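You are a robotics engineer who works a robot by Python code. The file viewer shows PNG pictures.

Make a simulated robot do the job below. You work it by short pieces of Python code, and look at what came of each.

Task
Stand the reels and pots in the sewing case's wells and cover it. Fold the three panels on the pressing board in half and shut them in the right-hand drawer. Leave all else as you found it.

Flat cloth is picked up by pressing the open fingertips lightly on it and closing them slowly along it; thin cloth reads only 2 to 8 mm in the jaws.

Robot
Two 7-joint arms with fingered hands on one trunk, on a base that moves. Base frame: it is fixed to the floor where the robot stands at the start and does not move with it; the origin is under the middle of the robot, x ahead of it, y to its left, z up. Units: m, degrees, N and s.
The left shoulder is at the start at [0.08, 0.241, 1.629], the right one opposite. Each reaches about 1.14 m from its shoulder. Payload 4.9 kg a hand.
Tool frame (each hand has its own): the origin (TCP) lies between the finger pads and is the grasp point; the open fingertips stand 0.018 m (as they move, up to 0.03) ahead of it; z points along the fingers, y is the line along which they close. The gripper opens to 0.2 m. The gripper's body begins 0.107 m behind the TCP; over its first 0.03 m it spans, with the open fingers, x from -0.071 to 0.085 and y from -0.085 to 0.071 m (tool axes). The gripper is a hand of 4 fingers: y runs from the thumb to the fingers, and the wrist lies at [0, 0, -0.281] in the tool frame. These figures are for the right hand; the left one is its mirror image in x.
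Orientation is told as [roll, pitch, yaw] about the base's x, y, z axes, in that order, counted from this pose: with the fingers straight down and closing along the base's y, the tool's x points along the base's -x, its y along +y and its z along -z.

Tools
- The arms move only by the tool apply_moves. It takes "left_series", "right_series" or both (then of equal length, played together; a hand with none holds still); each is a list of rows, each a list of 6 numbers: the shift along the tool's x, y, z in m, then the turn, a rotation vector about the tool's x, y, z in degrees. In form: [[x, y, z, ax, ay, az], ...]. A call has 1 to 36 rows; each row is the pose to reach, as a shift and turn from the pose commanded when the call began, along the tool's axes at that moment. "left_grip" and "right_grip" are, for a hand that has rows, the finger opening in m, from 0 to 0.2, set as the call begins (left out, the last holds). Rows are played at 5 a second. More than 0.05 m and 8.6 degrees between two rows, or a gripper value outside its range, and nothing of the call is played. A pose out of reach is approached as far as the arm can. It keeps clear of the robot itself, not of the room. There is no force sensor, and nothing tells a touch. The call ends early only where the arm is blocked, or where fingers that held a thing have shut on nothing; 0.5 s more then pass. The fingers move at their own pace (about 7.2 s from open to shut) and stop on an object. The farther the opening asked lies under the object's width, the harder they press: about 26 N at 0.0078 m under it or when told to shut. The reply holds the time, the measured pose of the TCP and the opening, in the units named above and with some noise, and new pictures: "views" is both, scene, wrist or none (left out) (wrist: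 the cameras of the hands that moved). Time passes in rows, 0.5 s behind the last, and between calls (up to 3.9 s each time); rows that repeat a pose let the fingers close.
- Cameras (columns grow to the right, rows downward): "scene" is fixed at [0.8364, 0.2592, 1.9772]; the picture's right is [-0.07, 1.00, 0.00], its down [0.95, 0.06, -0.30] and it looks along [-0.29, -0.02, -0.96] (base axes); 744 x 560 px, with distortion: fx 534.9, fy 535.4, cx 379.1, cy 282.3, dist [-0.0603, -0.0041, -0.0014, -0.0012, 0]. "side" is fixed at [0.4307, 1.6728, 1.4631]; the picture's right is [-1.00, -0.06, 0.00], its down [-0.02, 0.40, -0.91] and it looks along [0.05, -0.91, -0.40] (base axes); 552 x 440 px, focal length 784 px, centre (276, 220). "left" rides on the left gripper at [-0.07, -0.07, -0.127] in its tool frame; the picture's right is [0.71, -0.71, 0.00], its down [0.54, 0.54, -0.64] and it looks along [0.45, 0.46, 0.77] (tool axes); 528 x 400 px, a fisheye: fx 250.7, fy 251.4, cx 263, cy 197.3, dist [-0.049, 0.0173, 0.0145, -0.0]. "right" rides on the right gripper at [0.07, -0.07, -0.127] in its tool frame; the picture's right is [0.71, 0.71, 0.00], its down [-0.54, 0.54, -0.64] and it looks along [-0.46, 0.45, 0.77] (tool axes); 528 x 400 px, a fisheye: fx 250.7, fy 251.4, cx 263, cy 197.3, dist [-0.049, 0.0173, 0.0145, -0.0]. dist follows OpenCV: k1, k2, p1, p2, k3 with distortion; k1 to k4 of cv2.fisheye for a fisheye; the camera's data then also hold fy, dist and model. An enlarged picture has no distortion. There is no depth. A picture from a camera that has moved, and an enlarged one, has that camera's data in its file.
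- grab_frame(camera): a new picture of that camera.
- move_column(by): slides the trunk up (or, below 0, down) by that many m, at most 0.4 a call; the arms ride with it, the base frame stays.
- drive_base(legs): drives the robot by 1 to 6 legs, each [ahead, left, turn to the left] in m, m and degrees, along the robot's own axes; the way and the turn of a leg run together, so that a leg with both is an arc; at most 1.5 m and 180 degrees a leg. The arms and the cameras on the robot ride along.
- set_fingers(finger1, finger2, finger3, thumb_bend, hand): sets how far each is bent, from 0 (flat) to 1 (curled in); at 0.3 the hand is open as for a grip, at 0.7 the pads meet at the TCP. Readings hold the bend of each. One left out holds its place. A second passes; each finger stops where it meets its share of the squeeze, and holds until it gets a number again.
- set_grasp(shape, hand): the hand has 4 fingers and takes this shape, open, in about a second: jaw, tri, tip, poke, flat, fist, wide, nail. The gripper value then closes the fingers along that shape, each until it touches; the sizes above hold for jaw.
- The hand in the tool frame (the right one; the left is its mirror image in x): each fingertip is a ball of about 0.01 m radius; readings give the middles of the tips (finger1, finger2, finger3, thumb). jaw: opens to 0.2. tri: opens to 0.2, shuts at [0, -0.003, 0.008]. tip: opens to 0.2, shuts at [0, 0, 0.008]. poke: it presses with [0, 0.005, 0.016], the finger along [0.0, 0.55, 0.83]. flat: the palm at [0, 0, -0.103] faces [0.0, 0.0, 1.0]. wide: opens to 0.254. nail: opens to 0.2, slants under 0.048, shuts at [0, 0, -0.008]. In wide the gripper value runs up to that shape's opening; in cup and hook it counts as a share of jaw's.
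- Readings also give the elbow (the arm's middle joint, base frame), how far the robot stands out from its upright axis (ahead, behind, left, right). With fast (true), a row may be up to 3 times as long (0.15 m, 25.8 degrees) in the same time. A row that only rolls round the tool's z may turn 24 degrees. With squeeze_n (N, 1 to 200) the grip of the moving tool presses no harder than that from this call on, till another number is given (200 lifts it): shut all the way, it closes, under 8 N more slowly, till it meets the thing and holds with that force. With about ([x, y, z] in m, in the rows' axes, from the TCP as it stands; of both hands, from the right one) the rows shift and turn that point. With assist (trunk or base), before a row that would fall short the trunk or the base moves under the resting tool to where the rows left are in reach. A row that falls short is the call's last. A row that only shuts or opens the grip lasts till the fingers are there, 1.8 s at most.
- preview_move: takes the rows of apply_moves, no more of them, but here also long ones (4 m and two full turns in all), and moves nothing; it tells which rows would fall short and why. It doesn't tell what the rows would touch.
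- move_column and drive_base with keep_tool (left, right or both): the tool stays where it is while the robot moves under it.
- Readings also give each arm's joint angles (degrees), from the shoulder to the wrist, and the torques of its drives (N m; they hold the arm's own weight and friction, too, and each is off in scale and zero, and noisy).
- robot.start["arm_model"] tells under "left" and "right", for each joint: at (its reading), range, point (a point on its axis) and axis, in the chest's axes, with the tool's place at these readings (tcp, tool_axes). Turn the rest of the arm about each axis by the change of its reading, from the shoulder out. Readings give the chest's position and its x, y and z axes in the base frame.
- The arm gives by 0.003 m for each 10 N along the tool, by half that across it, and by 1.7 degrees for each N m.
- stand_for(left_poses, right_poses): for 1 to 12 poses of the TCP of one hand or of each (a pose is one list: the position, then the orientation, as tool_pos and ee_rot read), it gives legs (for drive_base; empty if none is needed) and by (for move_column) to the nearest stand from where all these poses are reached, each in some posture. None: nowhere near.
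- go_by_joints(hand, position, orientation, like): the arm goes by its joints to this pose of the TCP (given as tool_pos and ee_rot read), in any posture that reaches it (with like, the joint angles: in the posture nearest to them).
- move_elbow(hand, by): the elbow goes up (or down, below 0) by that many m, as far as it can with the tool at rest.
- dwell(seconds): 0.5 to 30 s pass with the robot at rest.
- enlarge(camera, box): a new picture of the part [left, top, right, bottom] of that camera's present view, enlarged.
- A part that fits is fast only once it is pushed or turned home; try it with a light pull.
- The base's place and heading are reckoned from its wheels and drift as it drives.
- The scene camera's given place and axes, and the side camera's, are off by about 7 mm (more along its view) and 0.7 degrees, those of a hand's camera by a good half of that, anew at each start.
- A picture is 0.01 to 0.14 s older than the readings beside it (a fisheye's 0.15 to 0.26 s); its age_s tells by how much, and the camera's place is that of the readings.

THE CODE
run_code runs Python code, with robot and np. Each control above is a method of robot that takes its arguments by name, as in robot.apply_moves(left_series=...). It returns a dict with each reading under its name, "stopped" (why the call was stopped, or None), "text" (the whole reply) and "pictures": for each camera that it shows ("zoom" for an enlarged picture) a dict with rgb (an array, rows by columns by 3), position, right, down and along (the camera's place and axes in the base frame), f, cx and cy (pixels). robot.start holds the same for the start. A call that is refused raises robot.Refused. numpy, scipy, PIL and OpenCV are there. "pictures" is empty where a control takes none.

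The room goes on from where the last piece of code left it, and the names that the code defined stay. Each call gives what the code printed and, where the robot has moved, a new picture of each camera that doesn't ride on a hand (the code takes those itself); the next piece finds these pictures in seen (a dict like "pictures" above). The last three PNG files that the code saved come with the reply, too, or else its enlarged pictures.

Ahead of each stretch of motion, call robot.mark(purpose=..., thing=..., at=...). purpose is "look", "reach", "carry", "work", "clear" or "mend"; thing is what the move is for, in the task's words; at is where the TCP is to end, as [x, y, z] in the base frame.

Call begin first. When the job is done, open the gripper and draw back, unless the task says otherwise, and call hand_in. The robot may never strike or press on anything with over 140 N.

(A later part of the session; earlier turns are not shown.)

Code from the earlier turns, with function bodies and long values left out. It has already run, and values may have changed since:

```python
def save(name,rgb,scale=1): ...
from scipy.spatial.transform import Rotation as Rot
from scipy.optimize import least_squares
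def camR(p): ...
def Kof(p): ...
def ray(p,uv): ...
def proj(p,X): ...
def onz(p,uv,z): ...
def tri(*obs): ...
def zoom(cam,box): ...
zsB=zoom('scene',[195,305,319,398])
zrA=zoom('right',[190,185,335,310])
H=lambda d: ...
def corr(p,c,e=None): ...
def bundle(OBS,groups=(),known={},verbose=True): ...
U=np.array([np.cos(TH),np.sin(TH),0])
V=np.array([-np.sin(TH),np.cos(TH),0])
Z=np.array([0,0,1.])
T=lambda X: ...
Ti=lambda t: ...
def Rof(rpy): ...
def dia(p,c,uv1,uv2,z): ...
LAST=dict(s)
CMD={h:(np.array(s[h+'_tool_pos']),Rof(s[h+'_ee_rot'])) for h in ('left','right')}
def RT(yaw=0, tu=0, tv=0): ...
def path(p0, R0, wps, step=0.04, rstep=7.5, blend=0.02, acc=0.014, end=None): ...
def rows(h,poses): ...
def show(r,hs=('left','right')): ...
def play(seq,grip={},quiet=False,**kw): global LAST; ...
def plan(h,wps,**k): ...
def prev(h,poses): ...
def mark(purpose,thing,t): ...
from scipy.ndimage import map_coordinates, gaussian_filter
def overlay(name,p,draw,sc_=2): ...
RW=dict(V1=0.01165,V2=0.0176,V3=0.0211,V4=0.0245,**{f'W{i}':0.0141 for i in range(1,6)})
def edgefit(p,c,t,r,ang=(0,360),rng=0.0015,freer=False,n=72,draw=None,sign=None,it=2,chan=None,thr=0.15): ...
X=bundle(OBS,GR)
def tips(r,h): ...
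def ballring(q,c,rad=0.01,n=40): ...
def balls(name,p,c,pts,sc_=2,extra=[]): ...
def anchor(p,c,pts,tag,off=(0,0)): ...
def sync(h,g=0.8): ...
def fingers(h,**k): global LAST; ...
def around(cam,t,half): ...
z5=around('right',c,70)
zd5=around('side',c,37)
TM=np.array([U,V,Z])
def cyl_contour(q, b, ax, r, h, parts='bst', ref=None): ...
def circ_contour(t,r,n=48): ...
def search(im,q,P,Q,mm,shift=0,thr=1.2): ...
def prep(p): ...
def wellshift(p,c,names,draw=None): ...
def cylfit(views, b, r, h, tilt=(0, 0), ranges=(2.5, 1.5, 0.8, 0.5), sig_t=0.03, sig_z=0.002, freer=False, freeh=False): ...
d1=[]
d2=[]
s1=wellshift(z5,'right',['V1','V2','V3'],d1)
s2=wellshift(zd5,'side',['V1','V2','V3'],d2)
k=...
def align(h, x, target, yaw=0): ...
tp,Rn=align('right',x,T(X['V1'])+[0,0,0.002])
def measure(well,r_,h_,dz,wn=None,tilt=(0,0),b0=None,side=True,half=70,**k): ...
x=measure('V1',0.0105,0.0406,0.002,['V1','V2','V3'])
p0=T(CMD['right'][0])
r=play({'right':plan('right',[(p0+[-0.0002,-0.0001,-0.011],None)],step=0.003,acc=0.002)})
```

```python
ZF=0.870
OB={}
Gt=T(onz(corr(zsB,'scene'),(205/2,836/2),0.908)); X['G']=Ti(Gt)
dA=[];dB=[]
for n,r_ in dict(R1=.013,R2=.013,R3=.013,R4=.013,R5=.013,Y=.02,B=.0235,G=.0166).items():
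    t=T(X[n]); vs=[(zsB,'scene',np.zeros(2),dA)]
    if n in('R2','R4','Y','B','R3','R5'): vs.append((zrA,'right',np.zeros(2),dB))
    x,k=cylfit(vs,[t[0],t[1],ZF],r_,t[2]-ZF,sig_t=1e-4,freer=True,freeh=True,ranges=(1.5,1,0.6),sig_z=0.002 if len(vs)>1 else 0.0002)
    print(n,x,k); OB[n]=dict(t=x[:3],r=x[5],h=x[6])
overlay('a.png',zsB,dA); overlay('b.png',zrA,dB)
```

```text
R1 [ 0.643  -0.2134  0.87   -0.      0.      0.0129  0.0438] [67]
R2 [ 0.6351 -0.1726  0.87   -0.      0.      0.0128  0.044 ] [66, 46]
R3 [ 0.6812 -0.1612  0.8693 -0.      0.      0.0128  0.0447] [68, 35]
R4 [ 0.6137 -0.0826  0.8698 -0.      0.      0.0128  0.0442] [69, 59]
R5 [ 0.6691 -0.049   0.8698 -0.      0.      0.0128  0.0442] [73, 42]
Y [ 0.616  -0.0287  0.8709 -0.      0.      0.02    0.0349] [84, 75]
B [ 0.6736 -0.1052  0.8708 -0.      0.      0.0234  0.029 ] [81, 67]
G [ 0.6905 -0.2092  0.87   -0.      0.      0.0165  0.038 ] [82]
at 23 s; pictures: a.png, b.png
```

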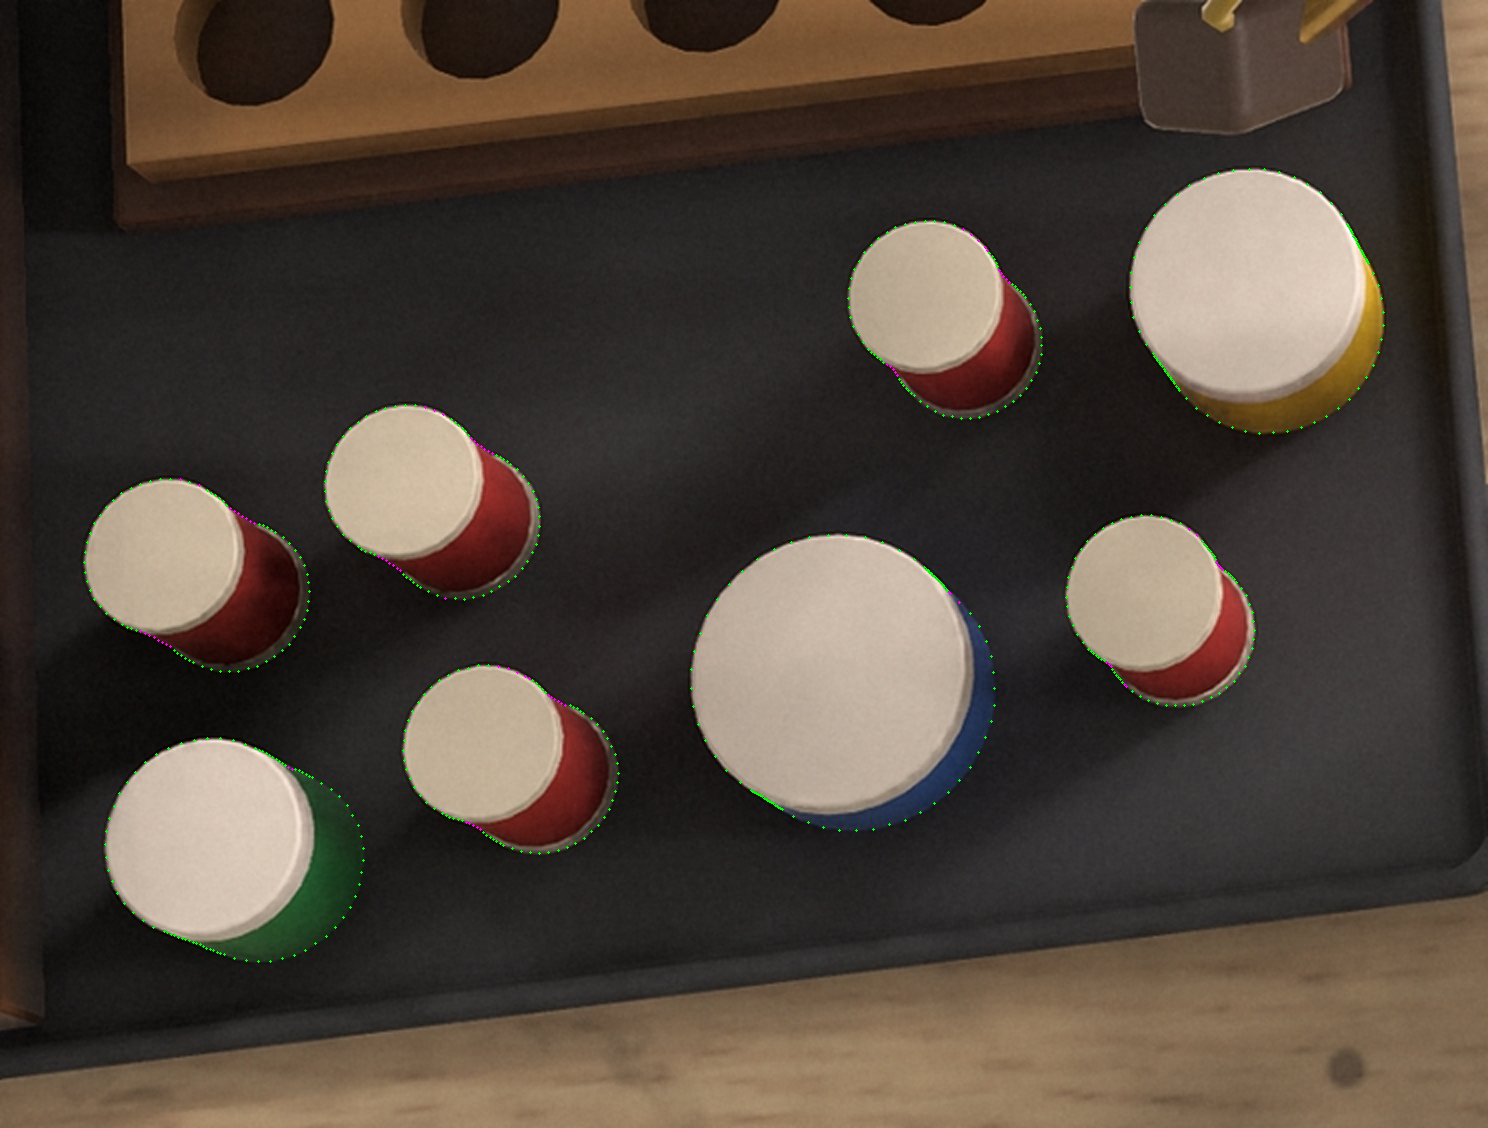

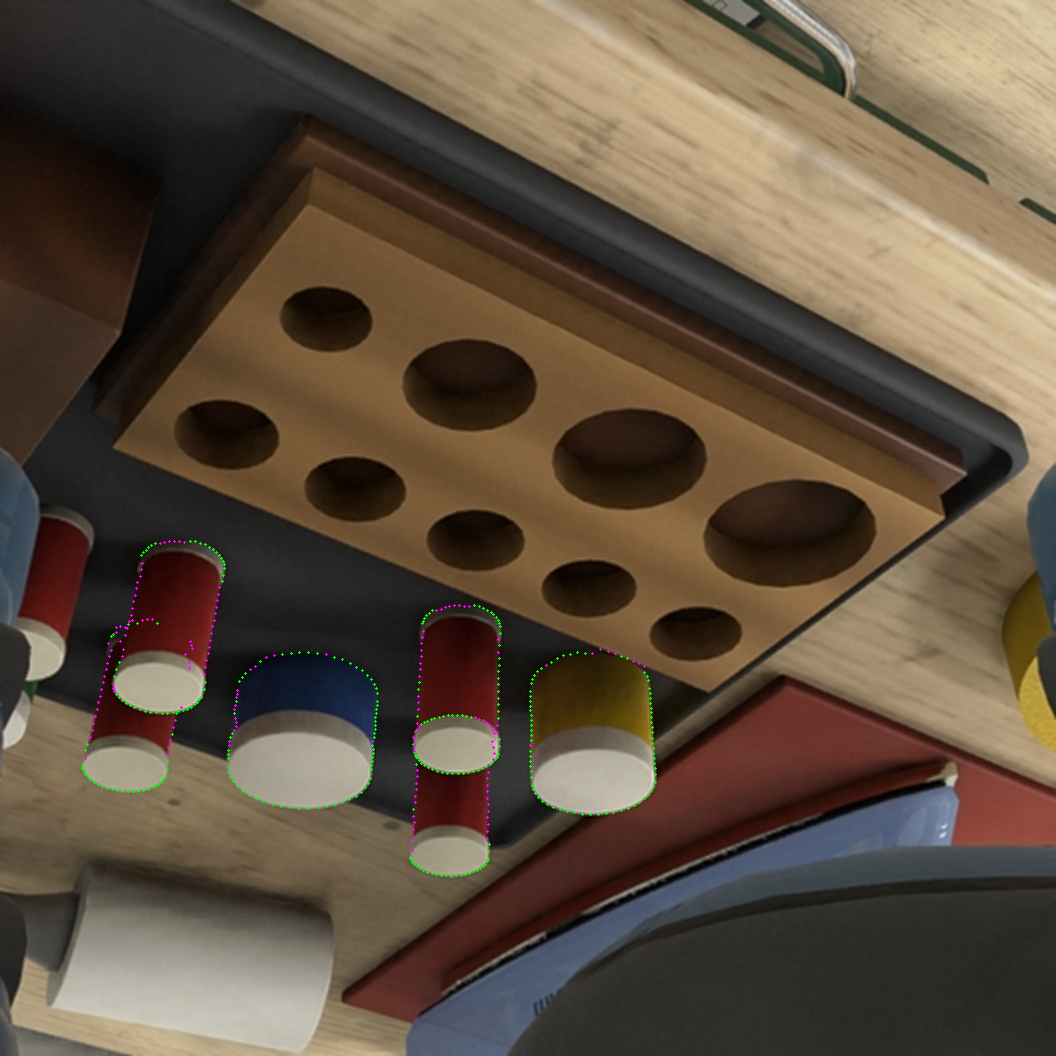

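```python
for n in OB:
    OB[n]['t'][2]=0.8703
    if n[0]=='R': OB[n].update(r=0.013,h=0.0435)
OB['Y']['h']=0.0352; OB['B']['h']=0.0293
ZW=0.879
OB['O']=dict(t=np.array([*T(X['V1'])[:2],ZW]),r=0.0105,h=0.0406)
def fing_pts(c,R,w):
    # c: middle of the four balls (table frame); sample points on the finger axes
    Rt=TM@R; out=[]
    for d in ([1,0,0],[0,1,0],[-1,0,0],[0,-1,0]):
        e=Rt@np.array(d,float); up=-Rt[:,2]; tg=np.cross(e,up); b=c+e*(w/2+0.01); j=b+e*0.0195+up*0.016; m=j+e*0.0175+up*0.039
        out+=[(b+(j-b)*s_,0.0102+0.0013*s_) for s_ in np.linspace(0,1,6)]+[(j+(m-j)*s_,0.0115) for s_ in np.linspace(0,1,6)]+[(j+tg*0.005,0.0105),(j-tg*0.005,0.0105)]
    return np.array([a for a,b in out]),np.array([b for a,b in out])
def dbox(P,lo,hi): return np.linalg.norm(np.maximum(np.maximum(np.array(lo)-P,P-np.array(hi)),0),axis=1)
def clear(c,R,w,skip,objs=None,block=True):
    P,rr=fing_pts(np.array(c),R,w); res={'cover':(dbox(P,(0.4964,-0.366,0.87),(0.7124,-0.2495,0.9232))-rr).min()}
    if block: res['block']=(dbox(P,(0.463,-0.2235,0.87),(0.569,-0.0175,0.8934))-rr).min()
    for n,o in (objs or OB).items():
        if n==skip: continue
        a=np.maximum(np.hypot(*(P[:,:2]-o['t'][:2]).T)-o['r'],0); b=np.maximum(P[:,2]-o['t'][2]-o['h'],0); res[n]=(np.hypot(a,b)-rr).min()
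    k=min(res,key=res.get); return round(res[k]*1000,1),k
import copy
sim=copy.deepcopy(OB)
for n,wl,gd in [('R2','W1',.008),('R3','W2',.008),('G','V2',.009),('R1','W3',.010),('R4','W4',.008),('Y','V3',.007),('R5','W5',.008),('B','V4',.005)]:
    o=sim[n]; w=2*o['r']+0.007
    for lean in ([0,-15,-20,-25] if n in('G','R1') else [0]):
        print(n,'pick lean',lean,[(y,)+clear(o['t']+[0,0,o['h']-gd],RT(y,tu=lean),w,n,sim) for y in (-65,-57,-51,-45,-39,-33,-25)])
    o['t']=np.array([*T(X[wl])[:2],ZW])
    for lean in ([0,-20] if n in('G','R1') else [0]):
        print('   place lean',lean,[(y,)+clear(o['t']+[0,0,o['h']-gd],RT(y,tu=lean),w,n,sim,block=False) for y in (-57,-51,-45,-39,-33)])
```

```text
R2 pick lean 0 [(-65, np.float64(-10.7), 'R1'), (-57, np.float64(-7.9), 'R1'), (-51, np.float64(-4.2), 'R1'), (-45, np.float64(-0.5), 'R1'), (-39, np.float64(2.0), 'G'), (-33, np.float64(1.7), 'G'), (-25, np.float64(0.7), 'R1')]
   place lean 0 [(-57, np.float64(0.1), 'cover'), (-51, np.float64(2.0), 'cover'), (-45, np.float64(4.4), 'cover'), (-39, np.float64(2.0), 'cover'), (-33, np.float64(0.1), 'cover')]
R3 pick lean 0 [(-65, np.float64(-6.7), 'G'), (-57, np.float64(-4.4), 'G'), (-51, np.float64(-1.6), 'G'), (-45, np.float64(-0.7), 'R1'), (-39, np.float64(-1.6), 'R1'), (-33, np.float64(-1.5), 'R1'), (-25, np.float64(-0.5), 'R1')]
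   place lean 0 [(-57, np.float64(-1.9), 'R2'), (-51, np.float64(1.6), 'R2'), (-45, np.float64(4.1), 'O'), (-39, np.float64(1.9), 'R2'), (-33, np.float64(-1.7), 'R2')]
G pick lean 0 [(-65, np.float64(-11.5), 'cover'), (-57, np.float64(-9.7), 'cover'), (-51, np.float64(-5.3), 'cover'), (-45, np.float64(-8.8), 'cover'), (-39, np.float64(-11.5), 'cover'), (-33, np.float64(-11.5), 'cover'), (-25, np.float64(-11.5), 'cover')]
G pick lean -15 [(-65, np.float64(-9.8), 'R1'), (-57, np.float64(-6.9), 'cover'), (-51, np.float64(-3.3), 'cover'), (-45, np.float64(-3.1), 'cover'), (-39, np.float64(-5.7), 'cover'), (-33, np.float64(-7.0), 'cover'), (-25, np.float64(-8.1), 'cover')]
G pick lean -20 [(-65, np.float64(-10.3), 'R1'), (-57, np.float64(-4.8), 'R1'), (-51, np.float64(-0.5), 'R1'), (-45, np.float64(-0.0), 'cover'), (-39, np.float64(-1.9), 'cover'), (-33, np.float64(-2.9), 'cover'), (-25, np.float64(-5.0), 'cover')]
G pick lean -25 [(-65, np.float64(-9.3), 'R1'), (-57, np.float64(-5.0), 'R1'), (-51, np.float64(-0.8), 'R1'), (-45, np.float64(3.4), 'cover'), (-39, np.float64(1.9), 'cover'), (-33, np.float64(0.5), 'cover'), (-25, np.float64(-1.5), 'cover')]
   place lean 0 [(-57, np.float64(-1.1), 'R2'), (-51, np.float64(-3.9), 'R2'), (-45, np.float64(-4.9), 'R2'), (-39, np.float64(-5.7), 'R2'), (-33, np.float64(-4.9), 'R2')]
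   place lean -20 [(-57, np.float64(4.3), 'O'), (-51, np.float64(5.9), 'R2'), (-45, np.float64(5.0), 'R2'), (-39, np.float64(2.2), 'R3'), (-33, np.float64(-1.6), 'R3')]
R1 pick lean 0 [(-65, np.float64(-11.5), 'cover'), (-57, np.float64(-11.5), 'cover'), (-51, np.float64(-11.1), 'cover'), (-45, np.float64(-10.5), 'cover'), (-39, np.float64(-11.1), 'cover'), (-33, np.float64(-11.5), 'cover'), (-25, np.float64(-11.5), 'cover')]
R1 pick lean -15 [(-65, np.float64(-7.4), 'cover'), (-57, np.float64(-5.5), 'cover'), (-51, np.float64(-3.8), 'cover'), (-45, np.float64(-2.9), 'cover'), (-39, np.float64(-3.8), 'cover'), (-33, np.float64(-5.5), 'cover'), (-25, np.float64(-7.4), 'cover')]
R1 pick lean -20 [(-65, np.float64(-4.0), 'cover'), (-57, np.float64(-2.5), 'cover'), (-51, np.float64(-0.8), 'cover'), (-45, np.float64(0.6), 'cover'), (-39, np.float64(-0.8), 'cover'), (-33, np.float64(-2.5), 'cover'), (-25, np.float64(-4.0), 'cover')]
R1 pick lean -25 [(-65, np.float64(-1.4), 'cover'), (-57, np.float64(0.5), 'cover'), (-51, np.float64(2.1), 'cover'), (-45, np.float64(4.0), 'cover'), (-39, np.float64(2.1), 'cover'), (-33, np.float64(0.5), 'cover'), (-25, np.float64(-1.4), 'cover')]
   place lean 0 [(-57, np.float64(-2.1), 'R3'), (-51, np.float64(-0.9), 'G'), (-45, np.float64(0.0), 'G'), (-39, np.float64(1.6), 'G'), (-33, np.float64(-1.9), 'R3')]
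   place lean -20 [(-57, np.float64(0.3), 'R3'), (-51, np.float64(3.1), 'R3'), (-45, np.float64(5.8), 'R3'), (-39, np.float64(3.3), 'R3'), (-33, np.float64(0.5), 'R3')]
R4 pick lean 0 [(-65, np.float64(-1.1), 'R5'), (-57, np.float64(-1.6), 'R5'), (-51, np.float64(-0.7), 'R5'), (-45, np.float64(0.1), 'R5'), (-39, np.float64(2.0), 'R5'), (-33, np.float64(1.3), 'Y'), (-25, np.float64(-1.8), 'Y')]
   place lean 0 [(-57, np.float64(-2.0), 'R1'), (-51, np.float64(1.6), 'R1'), (-45, np.float64(4.7), 'R1'), (-39, np.float64(1.5), 'R1'), (-33, np.float64(-2.1), 'R1')]
Y pick lean 0 [(-65, np.float64(4.2), 'block'), (-57, np.float64(4.5), 'R4'), (-51, np.float64(0.4), 'R5'), (-45, np.float64(-5.2), 'R5'), (-39, np.float64(-9.8), 'R5'), (-33, np.float64(-10.8), 'R5'), (-25, np.float64(-11.2), 'R5')]
   place lean 0 [(-57, np.float64(-11.2), 'R4'), (-51, np.float64(-10.2), 'R4'), (-45, np.float64(-8.7), 'R4'), (-39, np.float64(-6.2), 'R1'), (-33, np.float64(-9.8), 'R1')]
R5 pick lean 0 [(-65, np.float64(0.9), 'B'), (-57, np.float64(3.0), 'B'), (-51, np.float64(5.0), 'B'), (-45, np.float64(7.4), 'B'), (-39, np.float64(8.8), 'B'), (-33, np.float64(6.2), 'B'), (-25, np.float64(3.3), 'B')]
   place lean 0 [(-57, np.float64(-2.1), 'R4'), (-51, np.float64(1.5), 'R4'), (-45, np.float64(4.7), 'R4'), (-39, np.float64(1.7), 'R4'), (-33, np.float64(-1.9), 'R4')]
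B pick lean 0 [(-65, np.float64(43.7), 'block'), (-57, np.float64(46.7), 'block'), (-51, np.float64(49.6), 'block'), (-45, np.float64(53.1), 'block'), (-39, np.float64(49.6), 'block'), (-33, np.float64(46.7), 'block'), (-25, np.float64(42.5), 'R4')]
   place lean 0 [(-57, np.float64(-4.9), 'R5'), (-51, np.float64(-7.4), 'R4'), (-45, np.float64(-10.5), 'R4'), (-39, np.float64(-11.5), 'R4'), (-33, np.float64(-11.5), 'R4')]
at 23 s; pictures: none, as the robot has not moved
```

```python
import itertools, functools
ITEMS=['R1','R2','R3','R4','R5','Y','B','G']; PW=dict(Y='V3',B='V4',G='V2')
GD=dict(Y=.007,B=.005,G=.008,**{f'R{i}':.007 for i in range(1,6)})
def Rgen(a,lean,b):
    # lean toward the azimuth a (from +u), fingers at a+b
    d=np.cos(np.radians(a))*U+np.sin(np.radians(a))*V
    return Rot.from_rotvec(np.radians(lean)*np.cross(Z,d)).as_matrix()@RT(a+b)
AZ=np.arange(0,360,3); MODES=[(0,0),(12,45),(18,45),(25,45)]
def cl_all(c,R,w,objs):
    P,rr=fing_pts(c,R,w); out={'cover':(dbox(P,(0.4964,-0.366,0.87),(0.7124,-0.2495,0.9232))-rr).min()}
    out['block']=(dbox(P,(0.463,-0.2235,0.87),(0.569,-0.0175,0.8934))-rr).min()
    for n,o in objs.items():
        a=np.maximum(np.hypot(*(P[:,:2]-o['t'][:2]).T)-o['r'],0); b=np.maximum(P[:,2]-o['t'][2]-o['h'],0); out[n]=(np.hypot(a,b)-rr).min()
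    return out
ALL={n:OB[n] for n in ITEMS+['O']}
for n,wl in list(PW.items())+[('R1',f'W{i}') for i in range(1,6)]: ALL[wl]=dict(OB[n],t=np.array([*T(X[wl])[:2],ZW]))
KEYS=['cover','block']+list(ALL); TAB={}
for n,o in ALL.items():
    if n=='O': continue
    gd=GD.get(n) or {'V2':.008,'V3':.007,'V4':.005}.get(n,.007); up=0.002 if n[0] in 'VW' else 0
    TAB[n]=np.array([[[v for v in cl_all(o['t']+[0,0,o['h']-gd-(0.003 if l>15 else 0)+up],Rgen(a,l,b),2*o['r']+0.006,ALL).values()] for a in AZ] for l,b in MODES])*1000
def options(done,n,wl,filled):
    present=['cover','O']+[m for m in ITEMS if m not in done and m!=n]+list(filled)
    ii=[KEYS.index(k) for k in present]
    a=TAB[n][:,:,ii+[1]].min(2); b=TAB[wl][:,:,ii].min(2)
    return a,b
@functools.lru_cache(None)
def best(done,filled):
    if len(done)==8: return (0,[])
    res=[]
    for n in ITEMS:
        if n in done: continue
        for wl in ([PW[n]] if n in PW else [f'W{i}' for i in range(1,6) if f'W{i}' not in filled]):
            a,b=options(done,n,wl,filled); m=np.minimum(a.max(1),b.max(1)); cost=np.maximum(0,4-m)**2+np.array([0,2,2.5,3]); k=cost.argmin()
            occ=0.3*sum(1 for f in filled if f[0]==wl[0] and f[1]>wl[1])
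            c2,seq=best(done|{n},filled|{wl})
            res.append((cost[k]+c2+occ,[(n,wl,MODES[k][0],int(AZ[a[k].argmax()]),round(float(a[k].max()),1),int(AZ[b[k].argmax()]),round(float(b[k].max()),1))]+seq))
    return min(res,key=lambda t:t[0])
c,seq=best(frozenset(),frozenset()); print(c)
for a in seq: print(a)
```

```text
9.61598714838548
('Y', 'V3', 0, 303, 4.1, 45, 42.8)
('R4', 'W1', 0, 93, 7.1, 45, 6.3)
('R5', 'W2', 0, 51, 9.3, 45, 4.9)
('R2', 'W3', 0, 51, 3.1, 45, 3.5)
('B', 'V4', 0, 54, 13.7, 45, 8.1)
('R3', 'W4', 12, 15, 6.4, 0, 4.1)
('R1', 'W5', 25, 90, 3.9, 90, 6.3)
('G', 'V2', 25, 87, 3.6, 180, 5.7)
at 23 s; pictures: none, as the robot has not moved
```

```python
mark('clear','orange pot',T(CMD['right'][0])+[0,0,0.05])
fingers('right',finger2=0.6,thumb_bend=0.62)
sync('right'); sync('left')
p0=T(CMD['right'][0]); pl=T(CMD['left'][0])
oY=OB['Y']; tY=oY['t']+[0,0,oY['h']-0.007+0.008]
mark('reach','yellow pot',tY)
qr=plan('right',[(p0+[0,0,0.045],None),((0.53,-0.14,0.985),RT(-30,tv=-10)),(tY+[0,0,0.06],RT(-57)),(tY+[0,0,0.028],None)],step=0.012,acc=0.005,rstep=4,blend=0.025)
ql=plan('left',[(pl+[-0.05,0.0,0.035],None),((0.40,0.25,1.04),RT(-5)),((0.35,0.45,1.0),RT(0))],step=0.03,acc=0.008,blend=0.06)
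print(len(qr),len(ql),prev('left',ql),prev('right',qr))
r=play({'right':qr,'left':ql},{'right':0.047})
print(r['right_fingertips'])
zY=around('right',oY['t']+[0,0,0.02],70); d=[]
x,k=cylfit([(zY,'right',np.zeros(2),d)],oY['t'],oY['r'],oY['h'],sig_t=1e-4,sig_z=1e-4); print(x,k,(x[:3]-oY['t'])*1000); overlay('a.png',zY,d)
```

```text
23.8 None [0.62, 0.61, 0.3, 0.65] [[0.0296, -0.0004, 0.0077], [0.0004, 0.0282, 0.01], [-0.1094, 0.0005, 0.0075], [0.0001, -0.0241, 0.0089]] 0.0234
29 20 every row is in reach
left fingertips at the last pose, as now bent (base frame): [[0.369, 0.525, 0.993], [0.24, 0.613, 0.993], [0.152, 0.485, 0.993], [0.281, 0.397, 0.993]] right hand would fall short: row 27, 28, 29 (row 27: the arm would meet the other arm; short by 0.007 m and 0.0 degrees; the last pose is in reach with the trunk moved by -0.05 m; with assist the robot looks for a place from which the rows are in reach)
right fingertips at the last pose, as now bent (base frame): [[0.591, 0.106, 0.927], [0.632, 0.104, 0.925], [0.687, 0.005, 0.927], [0.594, 0.068, 0.926]]
t 30.5 stopped None
  right T [ 0.6164 -0.0284  0.9342] err mm [ 0.4  0.3 -0.3] deg [-0.2 -0.   0.1] grip 0.048 elbowT [ 0.232 -0.195  1.23 ] q [-24.3, 22.0, -10.6, 72.2, 3.8, -93.7, -9.3]
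  left T [0.3487 0.4492 1.0001] err mm [-1.3 -0.8  0.1] deg [-0.1  0.2  0.2] grip 0.1999 elbowT [0.125 0.665 1.558] q [103.4, 85.1, -144.4, 125.4, 47.1, -52.3, 140.5]
[[0.0325, 0.0002, 0.0071], [-0.0002, 0.0333, 0.0084], [-0.033, 0.0001, 0.0079], [0.0005, -0.0338, 0.0083]]
[ 0.6173 -0.0277  0.8684  0.     -0.      0.02    0.0352] [60] [ 1.331   1.0179 -1.9162]
at 31 s; pictures: scene, side, a.png
```

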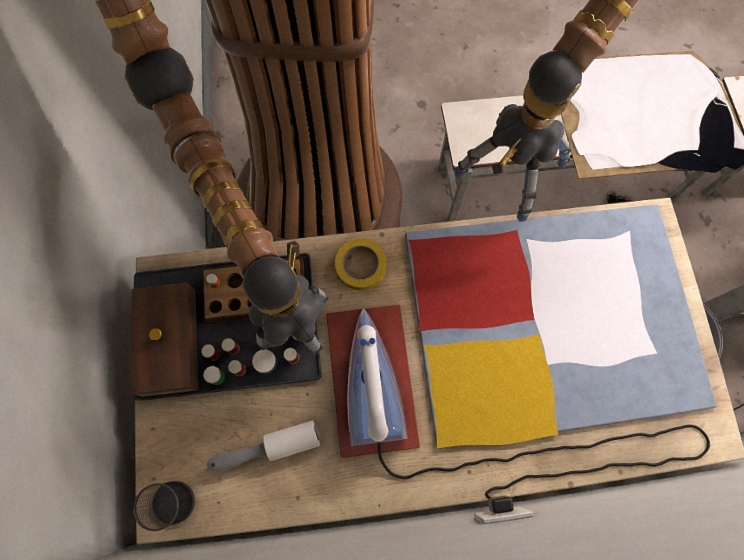

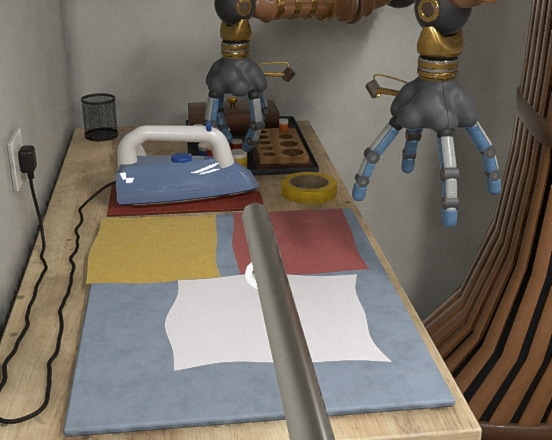

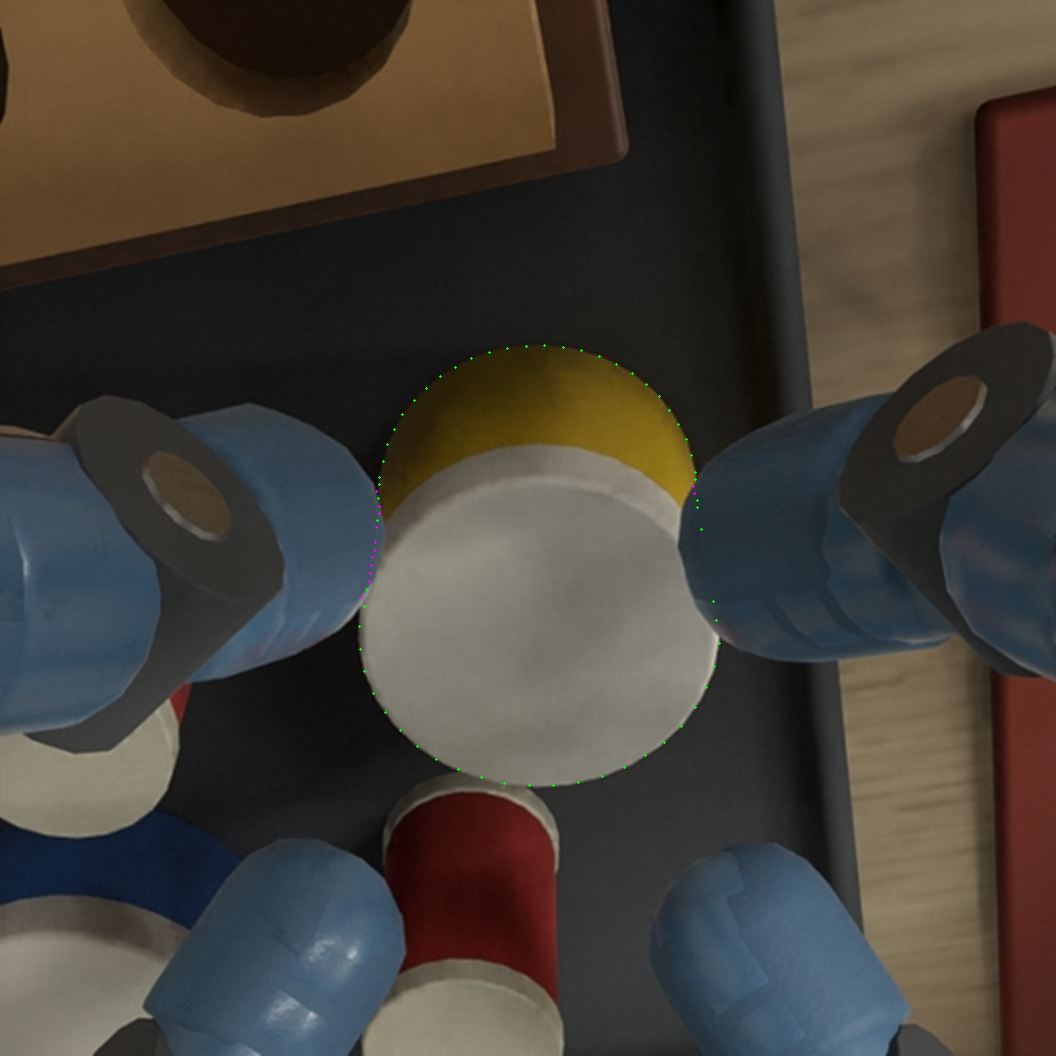

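```python
def hold(h,n=1): return [CMD[h]]*n
def ballc(r=None,h='right'): return T(tips(r or LAST,h).mean(0))
def grasp(n,c,R=None,sq=8):
    # c: where the middle of the four fingertips is to be
    R=CMD['right'][1] if R is None else R
    sync('right',0.6); tp=np.array(c)-0.008*T(R[:,2])
    play({'right':plan('right',[(tp,R)],step=0.008,acc=0.003)},quiet=True)
    r=play({'right':hold('right')},{'right':0.0},squeeze_n=sq); print(r['right_fingertips'],'centre',ballc())
    return r
def carry(n,wl,dyaw,zc=0.932,dz=0.003,via=[]):
    o=OB[n]; p,R=CMD['right']; Rn=Rot.from_rotvec(np.radians(dyaw)*Z).as_matrix()@R
    foot=np.array([*ballc()[:2],o['t'][2]]); rel=Ti(T(np.array(LAST['right_tool_pos']))-foot); reln=T(Rot.from_rotvec(np.radians(dyaw)*Z).apply(rel))
    tgt=T(X[wl])+[0,0,dz]+reln; p0=T(p); up=zc-o['t'][2]; sync('right',0.5)
    wps=[(p0+[0,0,up],R)]+[((a,b,p0[2]+up),None) for a,b in via]+[((tgt[0],tgt[1],p0[2]+up),Rn),(tgt,Rn)]
    return play({'right':plan('right',wps,step=0.025,acc=0.008,end=0.004,blend=0.012)})
grasp('Y',[0.6164,-0.028,0.8703+0.0352-0.007])
save('c.png',around('right',oY['t']+[0,0,0.02],70)['rgb'],1.5)
```

```text
t 33.4 stopped None
  right T [ 0.6166 -0.028   0.9064] err mm [ 0.2  0.  -0.1] deg [-0.2 -0.   0.1] grip 0.0374 elbowT [ 0.234 -0.194  1.231] q [-24.5, 22.3, -10.7, 67.9, 3.9, -89.7, -9.3]
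[[0.0265, -0.0001, 0.0078], [0.0001, 0.0269, 0.0079], [-0.0278, -0.0003, 0.0074], [-0.0003, -0.0276, 0.0066]] centre [ 0.6166 -0.0285  0.899 ]
at 33 s; pictures: scene, side, c.png
```

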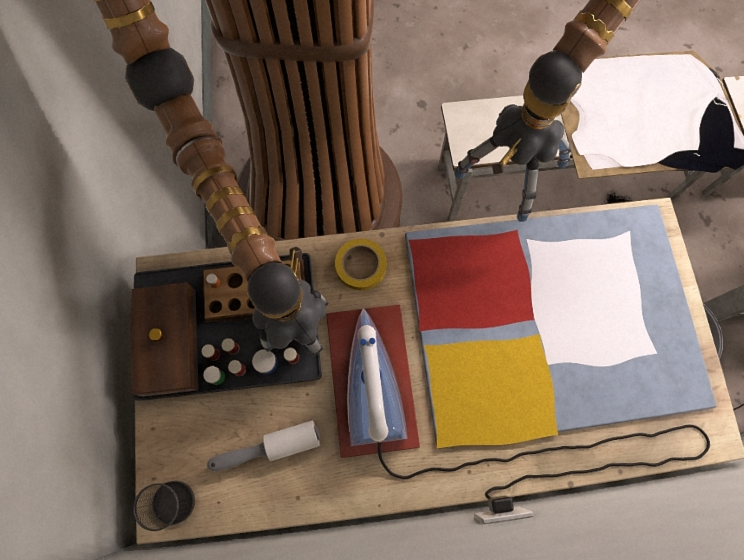

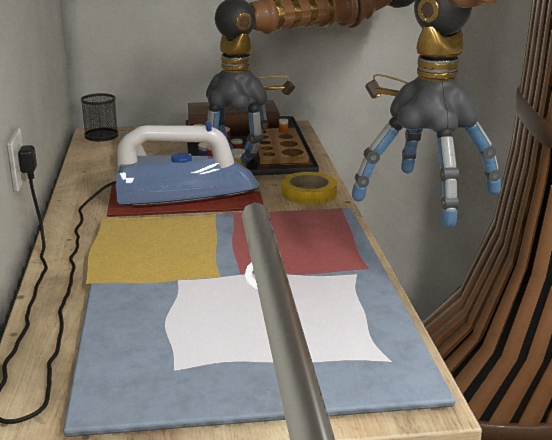

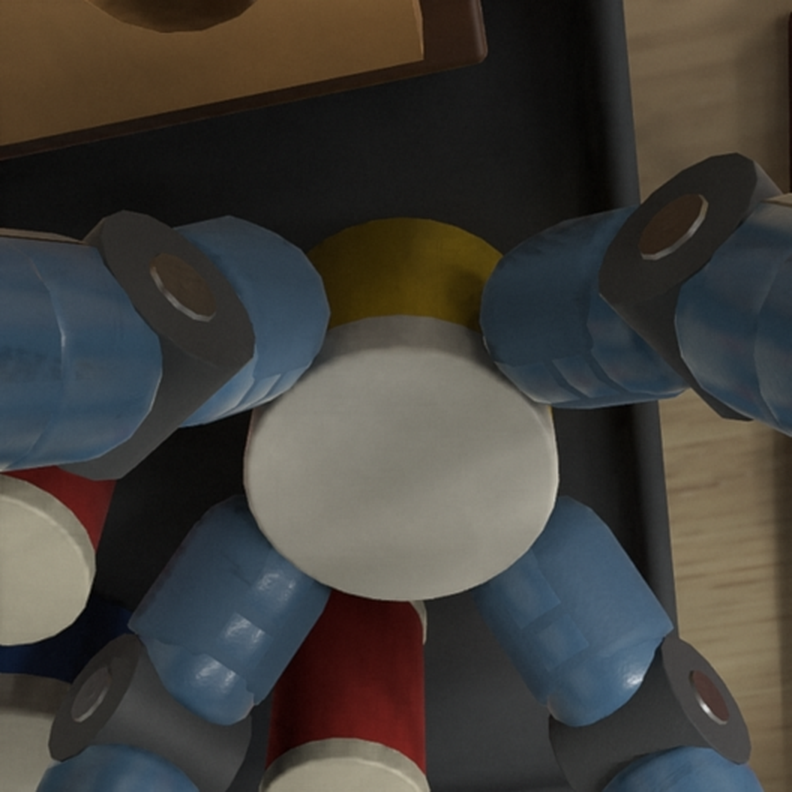

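```python
mark('carry','yellow pot',T(X['V3'])+[0,0,0.023])
r=carry('Y','V3',12,zc=0.918,dz=0.004); print(r['right_fingertips'],ballc())
x=measure('V3',0.02,0.0352,0.004,['V3','V4','W3','W4'],ranges=(2,1.2,0.8,0.5))
```

```text
t 36.7 stopped None
  right T [ 0.4937 -0.106   0.9335] err mm [ 0.1 -0.5 -0.1] deg [-0.2 -0.2 -0. ] grip 0.0372 elbowT [ 0.096 -0.236  1.185] q [-17.9, 3.0, -10.7, 97.0, 0.4, -99.7, -26.9]
[[0.0265, -0.0001, 0.0078], [0.0001, 0.0269, 0.0079], [-0.0278, -0.0003, 0.0074], [-0.0003, -0.0276, 0.0066]] [ 0.4938 -0.1065  0.9261]
side shift (array([-0.0518,  0.2284]), 173)
hand shift (array([ 0.7876, -0.5382]), 45) | off mm [-0.03 -0.34  4.67] tilt deg [-0.3  -1.29] r,h [0.02   0.0352] [45, 49]
at 37 s; pictures: scene, side, a.png, b.png
```

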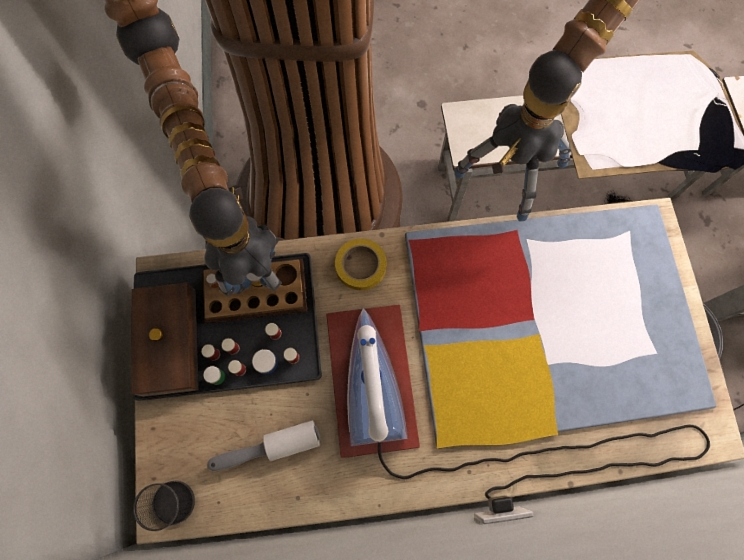

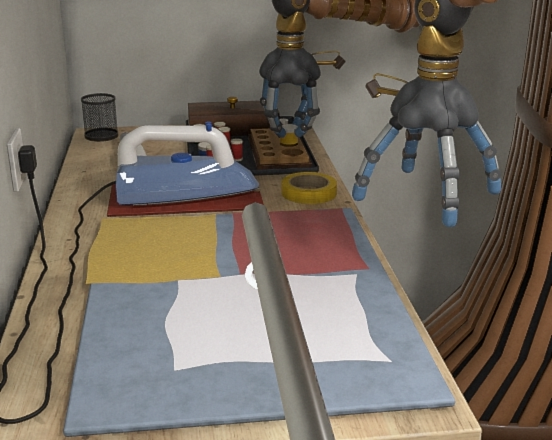

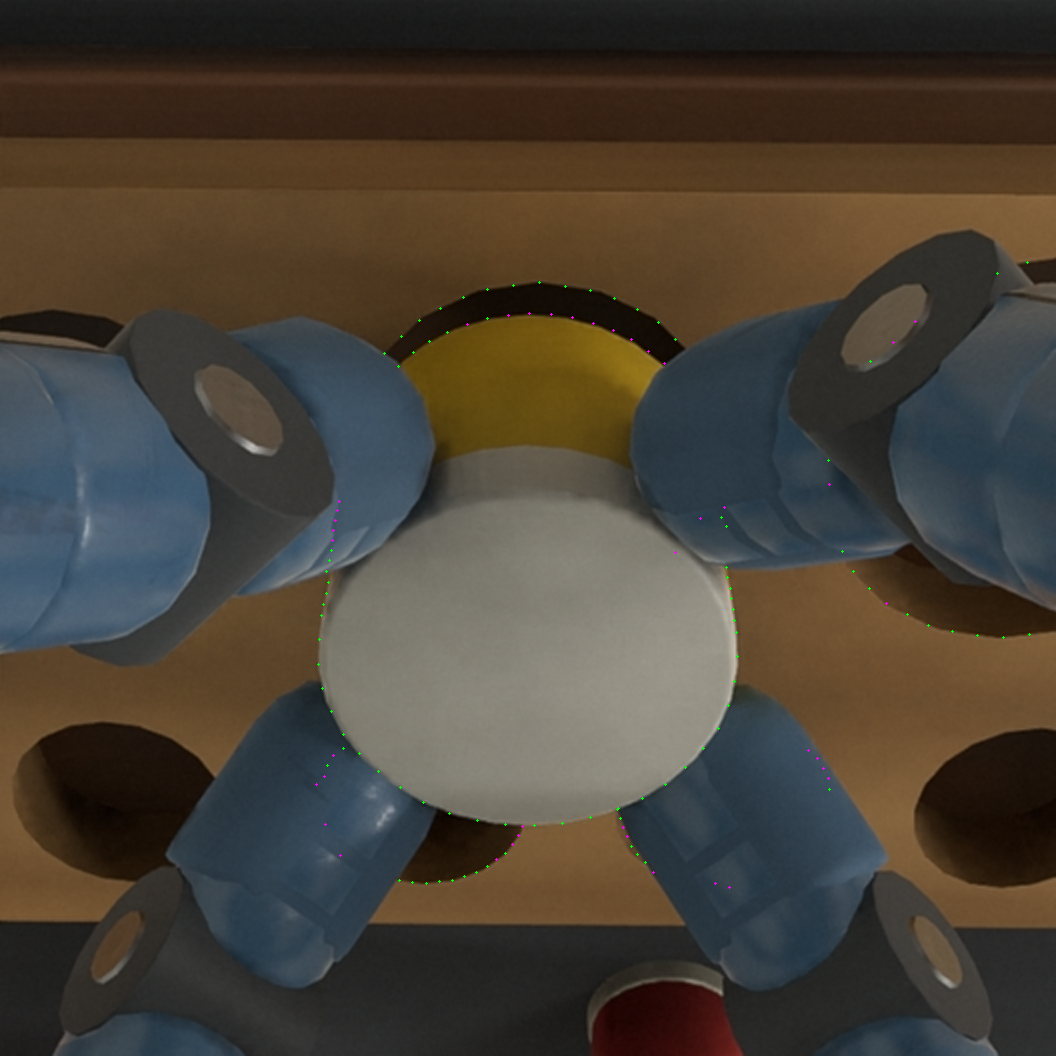

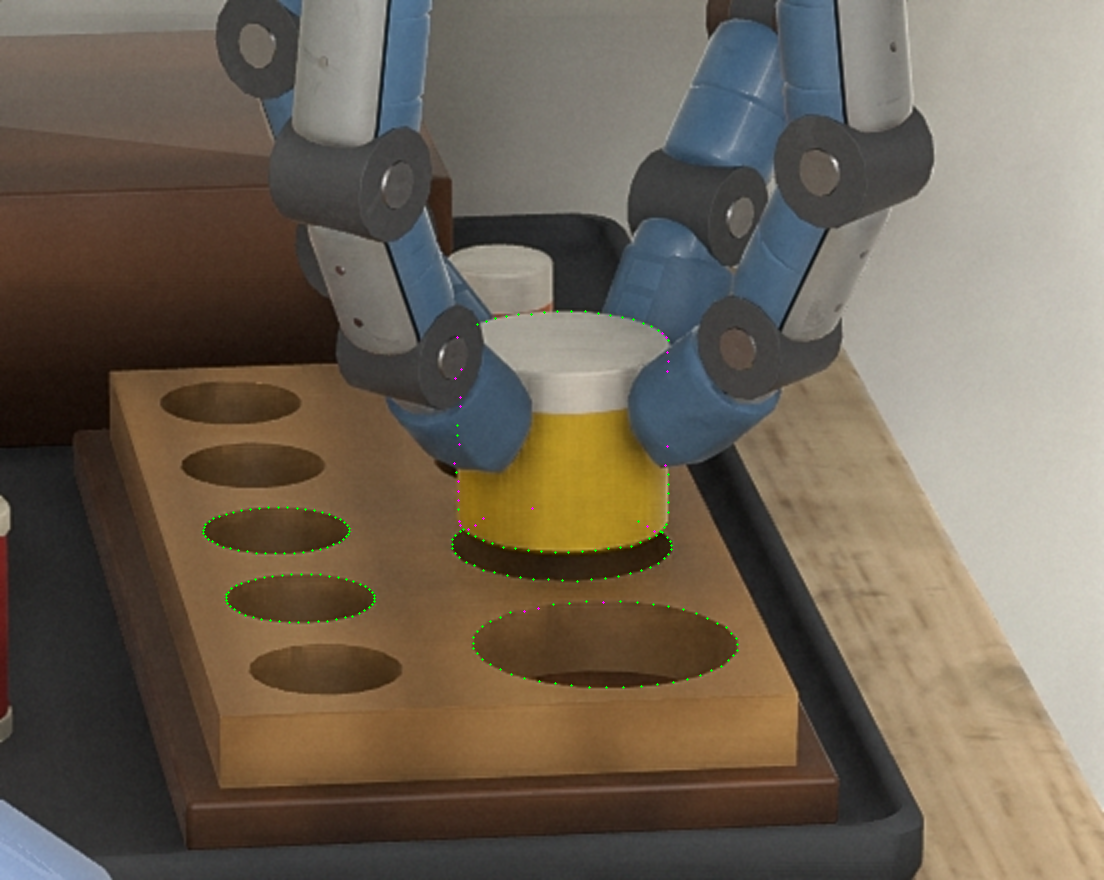

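```python
def insert(x,wl,gap=0.001,fixtilt=0.7):
    w=T(X[wl]); xx=x.copy(); xx[3:5]*=fixtilt
    a,Rn=align('right',xx,w+[0,0,0.0015]); b=a.copy(); b[2]+=ZW+gap-w[2]-0.0015
    q=plan('right',[(a,Rn),(b,Rn)],step=0.004,acc=0.0016,rstep=1.5,blend=0.001)
    r=play({'right':q}); print(len(q),r['right_fingertips'])
    return r
insert(x,'V3')
save('a.png',around('right',T(X['V3'])+[0,0,0.02],70)['rgb'],1); save('b.png',around('side',T(X['V3'])+[0,0,0.02],37)['rgb'],1.5)
```

```text
t 38.5 stopped None
  right T [ 0.4937 -0.105   0.9157] err mm [-0.1 -0.4  0.3] deg [-0.  -0.1 -0.1] grip 0.0372 elbowT [ 0.099 -0.235  1.185] q [-18.1, 3.2, -11.0, 94.3, -0.1, -97.6, -26.5]
8 [[0.0265, -0.0001, 0.0078], [0.0001, 0.0269, 0.0079], [-0.0289, -0.0012, 0.0074], [-0.0001, -0.0284, 0.0078]]
at 38 s; pictures: scene, side, a.png, b.png
```

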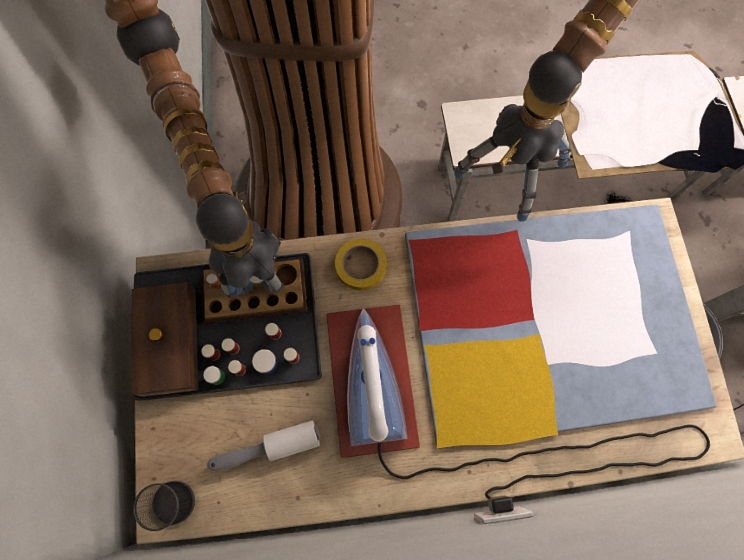

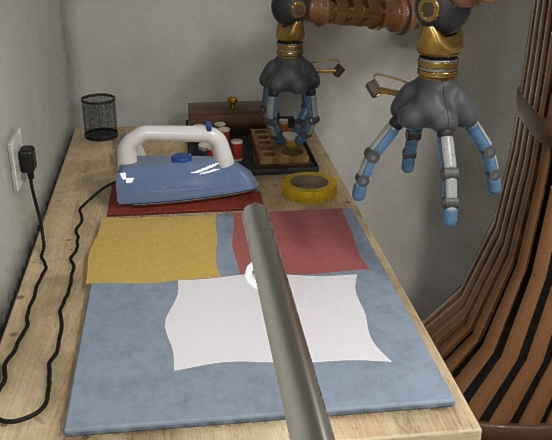

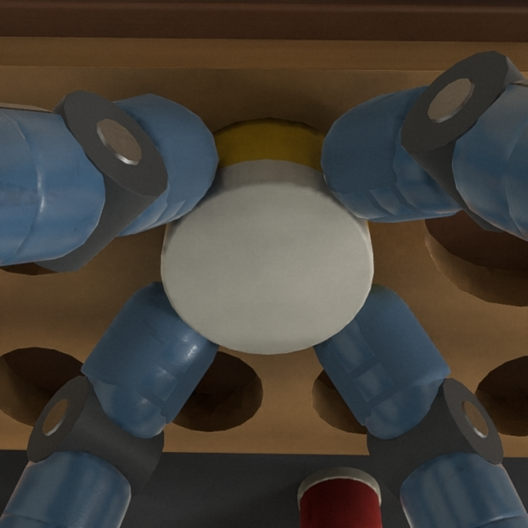

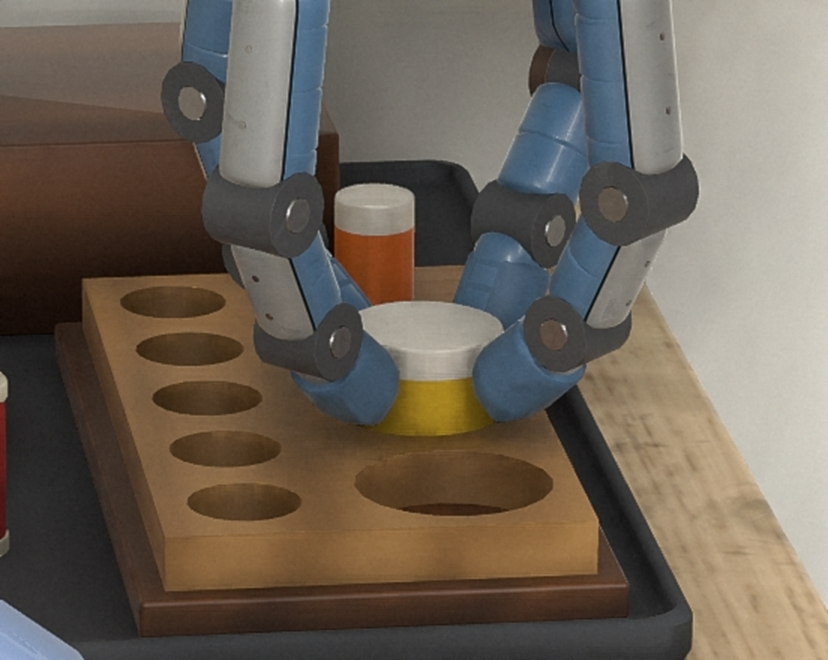

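```python
DONE={'Y'}; FILLED={'V3'}
def yaws(n,wl,mode=0):
    a,b=options(DONE,n,wl,FILLED)
    if mode==0:
        idx=[(y%360)//3 for y in range(-90,1,6)]; print(n,{y:round(float(a[0,i]),1) for y,i in zip(range(-90,1,6),idx)}); print(wl,{y:round(float(b[0,i]),1) for y,i in zip(range(-90,1,6),idx)})
    else:
        print(n,{int(y):round(float(v),1) for y,v in zip(AZ,a[mode]) if v>1}); print(wl,{int(y):round(float(v),1) for y,v in zip(AZ,b[mode]) if v>1})
def release(thing,w,up=0.026):
    p0=T(CMD['right'][0]); mark('clear',thing,p0+[0,0,up])
    play({'right':hold('right',2)+plan('right',[(p0+[0,0,up],None)],step=0.012,acc=0.006,end=0.03)},{'right':w},quiet=True)
def reach(n,thing,R,gd,w,zc=0.952,hov=0.022):
    o=OB[n]; c=o['t']+[0,0,o['h']-gd]; tp=c-0.008*T(R[:,2]); mark('reach',thing,tp); sync('right',0.5)
    p0=T(CMD['right'][0]); zc=max(zc,p0[2])
    q=plan('right',[((p0[0],p0[1],zc),None),((tp[0],tp[1],max(zc,tp[2]+hov+0.003)),R),(tp+[0,0,hov],R)],step=0.025,acc=0.008,end=0.005,blend=0.012)
    r=play({'right':q},{'right':w})
    z=around('right',o['t']+[0,0,0.025],70); d=[]
    x,k=cylfit([(z,'right',np.zeros(2),d)],o['t'],o['r'],o['h'],sig_t=1e-5,sig_z=2e-6,ranges=(2,1.2,0.8,0.5)); print(n,'seen off mm',np.round((x[:3]-o['t'])*1000,2),k,'tips mid',np.round(np.mean(r['right_fingertips'],0)*1000,1)); overlay('c.png',z,d,1.5)
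    return np.array([x[0],x[1],c[2]])
_cc=cyl_contour
def cyl_contour(q,b,ax,r,h,parts='bst',ref=None):
    P,Q=_cc(q,b,ax,r,h,parts)
    if abs(r-0.013)<0.0006:   # reel: the thread lies a little inside the flanges
        a=ax/np.linalg.norm(ax)
        for M in (P,Q):
            d=M[24:60]-b; hh=d@a; rad=d-np.outer(hh,a); m=(hh>0.0045)&(hh<h-0.0045); M[24:60][m]-=rad[m]*(0.0006/r)
    return P,Q
yaws('R4','W1')
```

```text
R4 {-90: 6.9, -84: 5.4, -78: 2.7, -72: 1.0, -66: 0.2, -60: -0.5, -54: -0.2, -48: 0.6, -42: 1.9, -36: 4.2, -30: 5.0, -24: 4.6, -18: 4.6, -12: 4.9, -6: 5.7, 0: 6.9}
W1 {-90: -2.1, -84: -1.7, -78: -0.5, -72: 0.3, -66: 1.1, -60: 2.0, -54: 3.4, -48: 5.2, -42: 5.2, -36: 3.4, -30: 2.0, -24: 1.1, -18: 0.3, -12: -0.4, -6: -1.7, 0: -2.1}
at 38 s; pictures: none, as the robot has not moved
```

```python
release('yellow pot',0.046)
c=reach('R4','red reel',RT(-30),0.007,0.032)
```

```text
t 43.2 stopped None
  right T [ 0.6132 -0.0829  0.9364] err mm [-0.5 -0.3 -0.4] deg [-0.1  0.3 -0.1] grip 0.0312 elbowT [ 0.219 -0.219  1.221] q [-17.9, 19.4, -12.2, 76.5, 4.1, -95.5, -40.6]
R4 seen off mm [-0.48  0.97 -0.  ] [49] tips mid [-0.4 -0.1  8.5]
at 43 s; pictures: scene, side, c.png
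```

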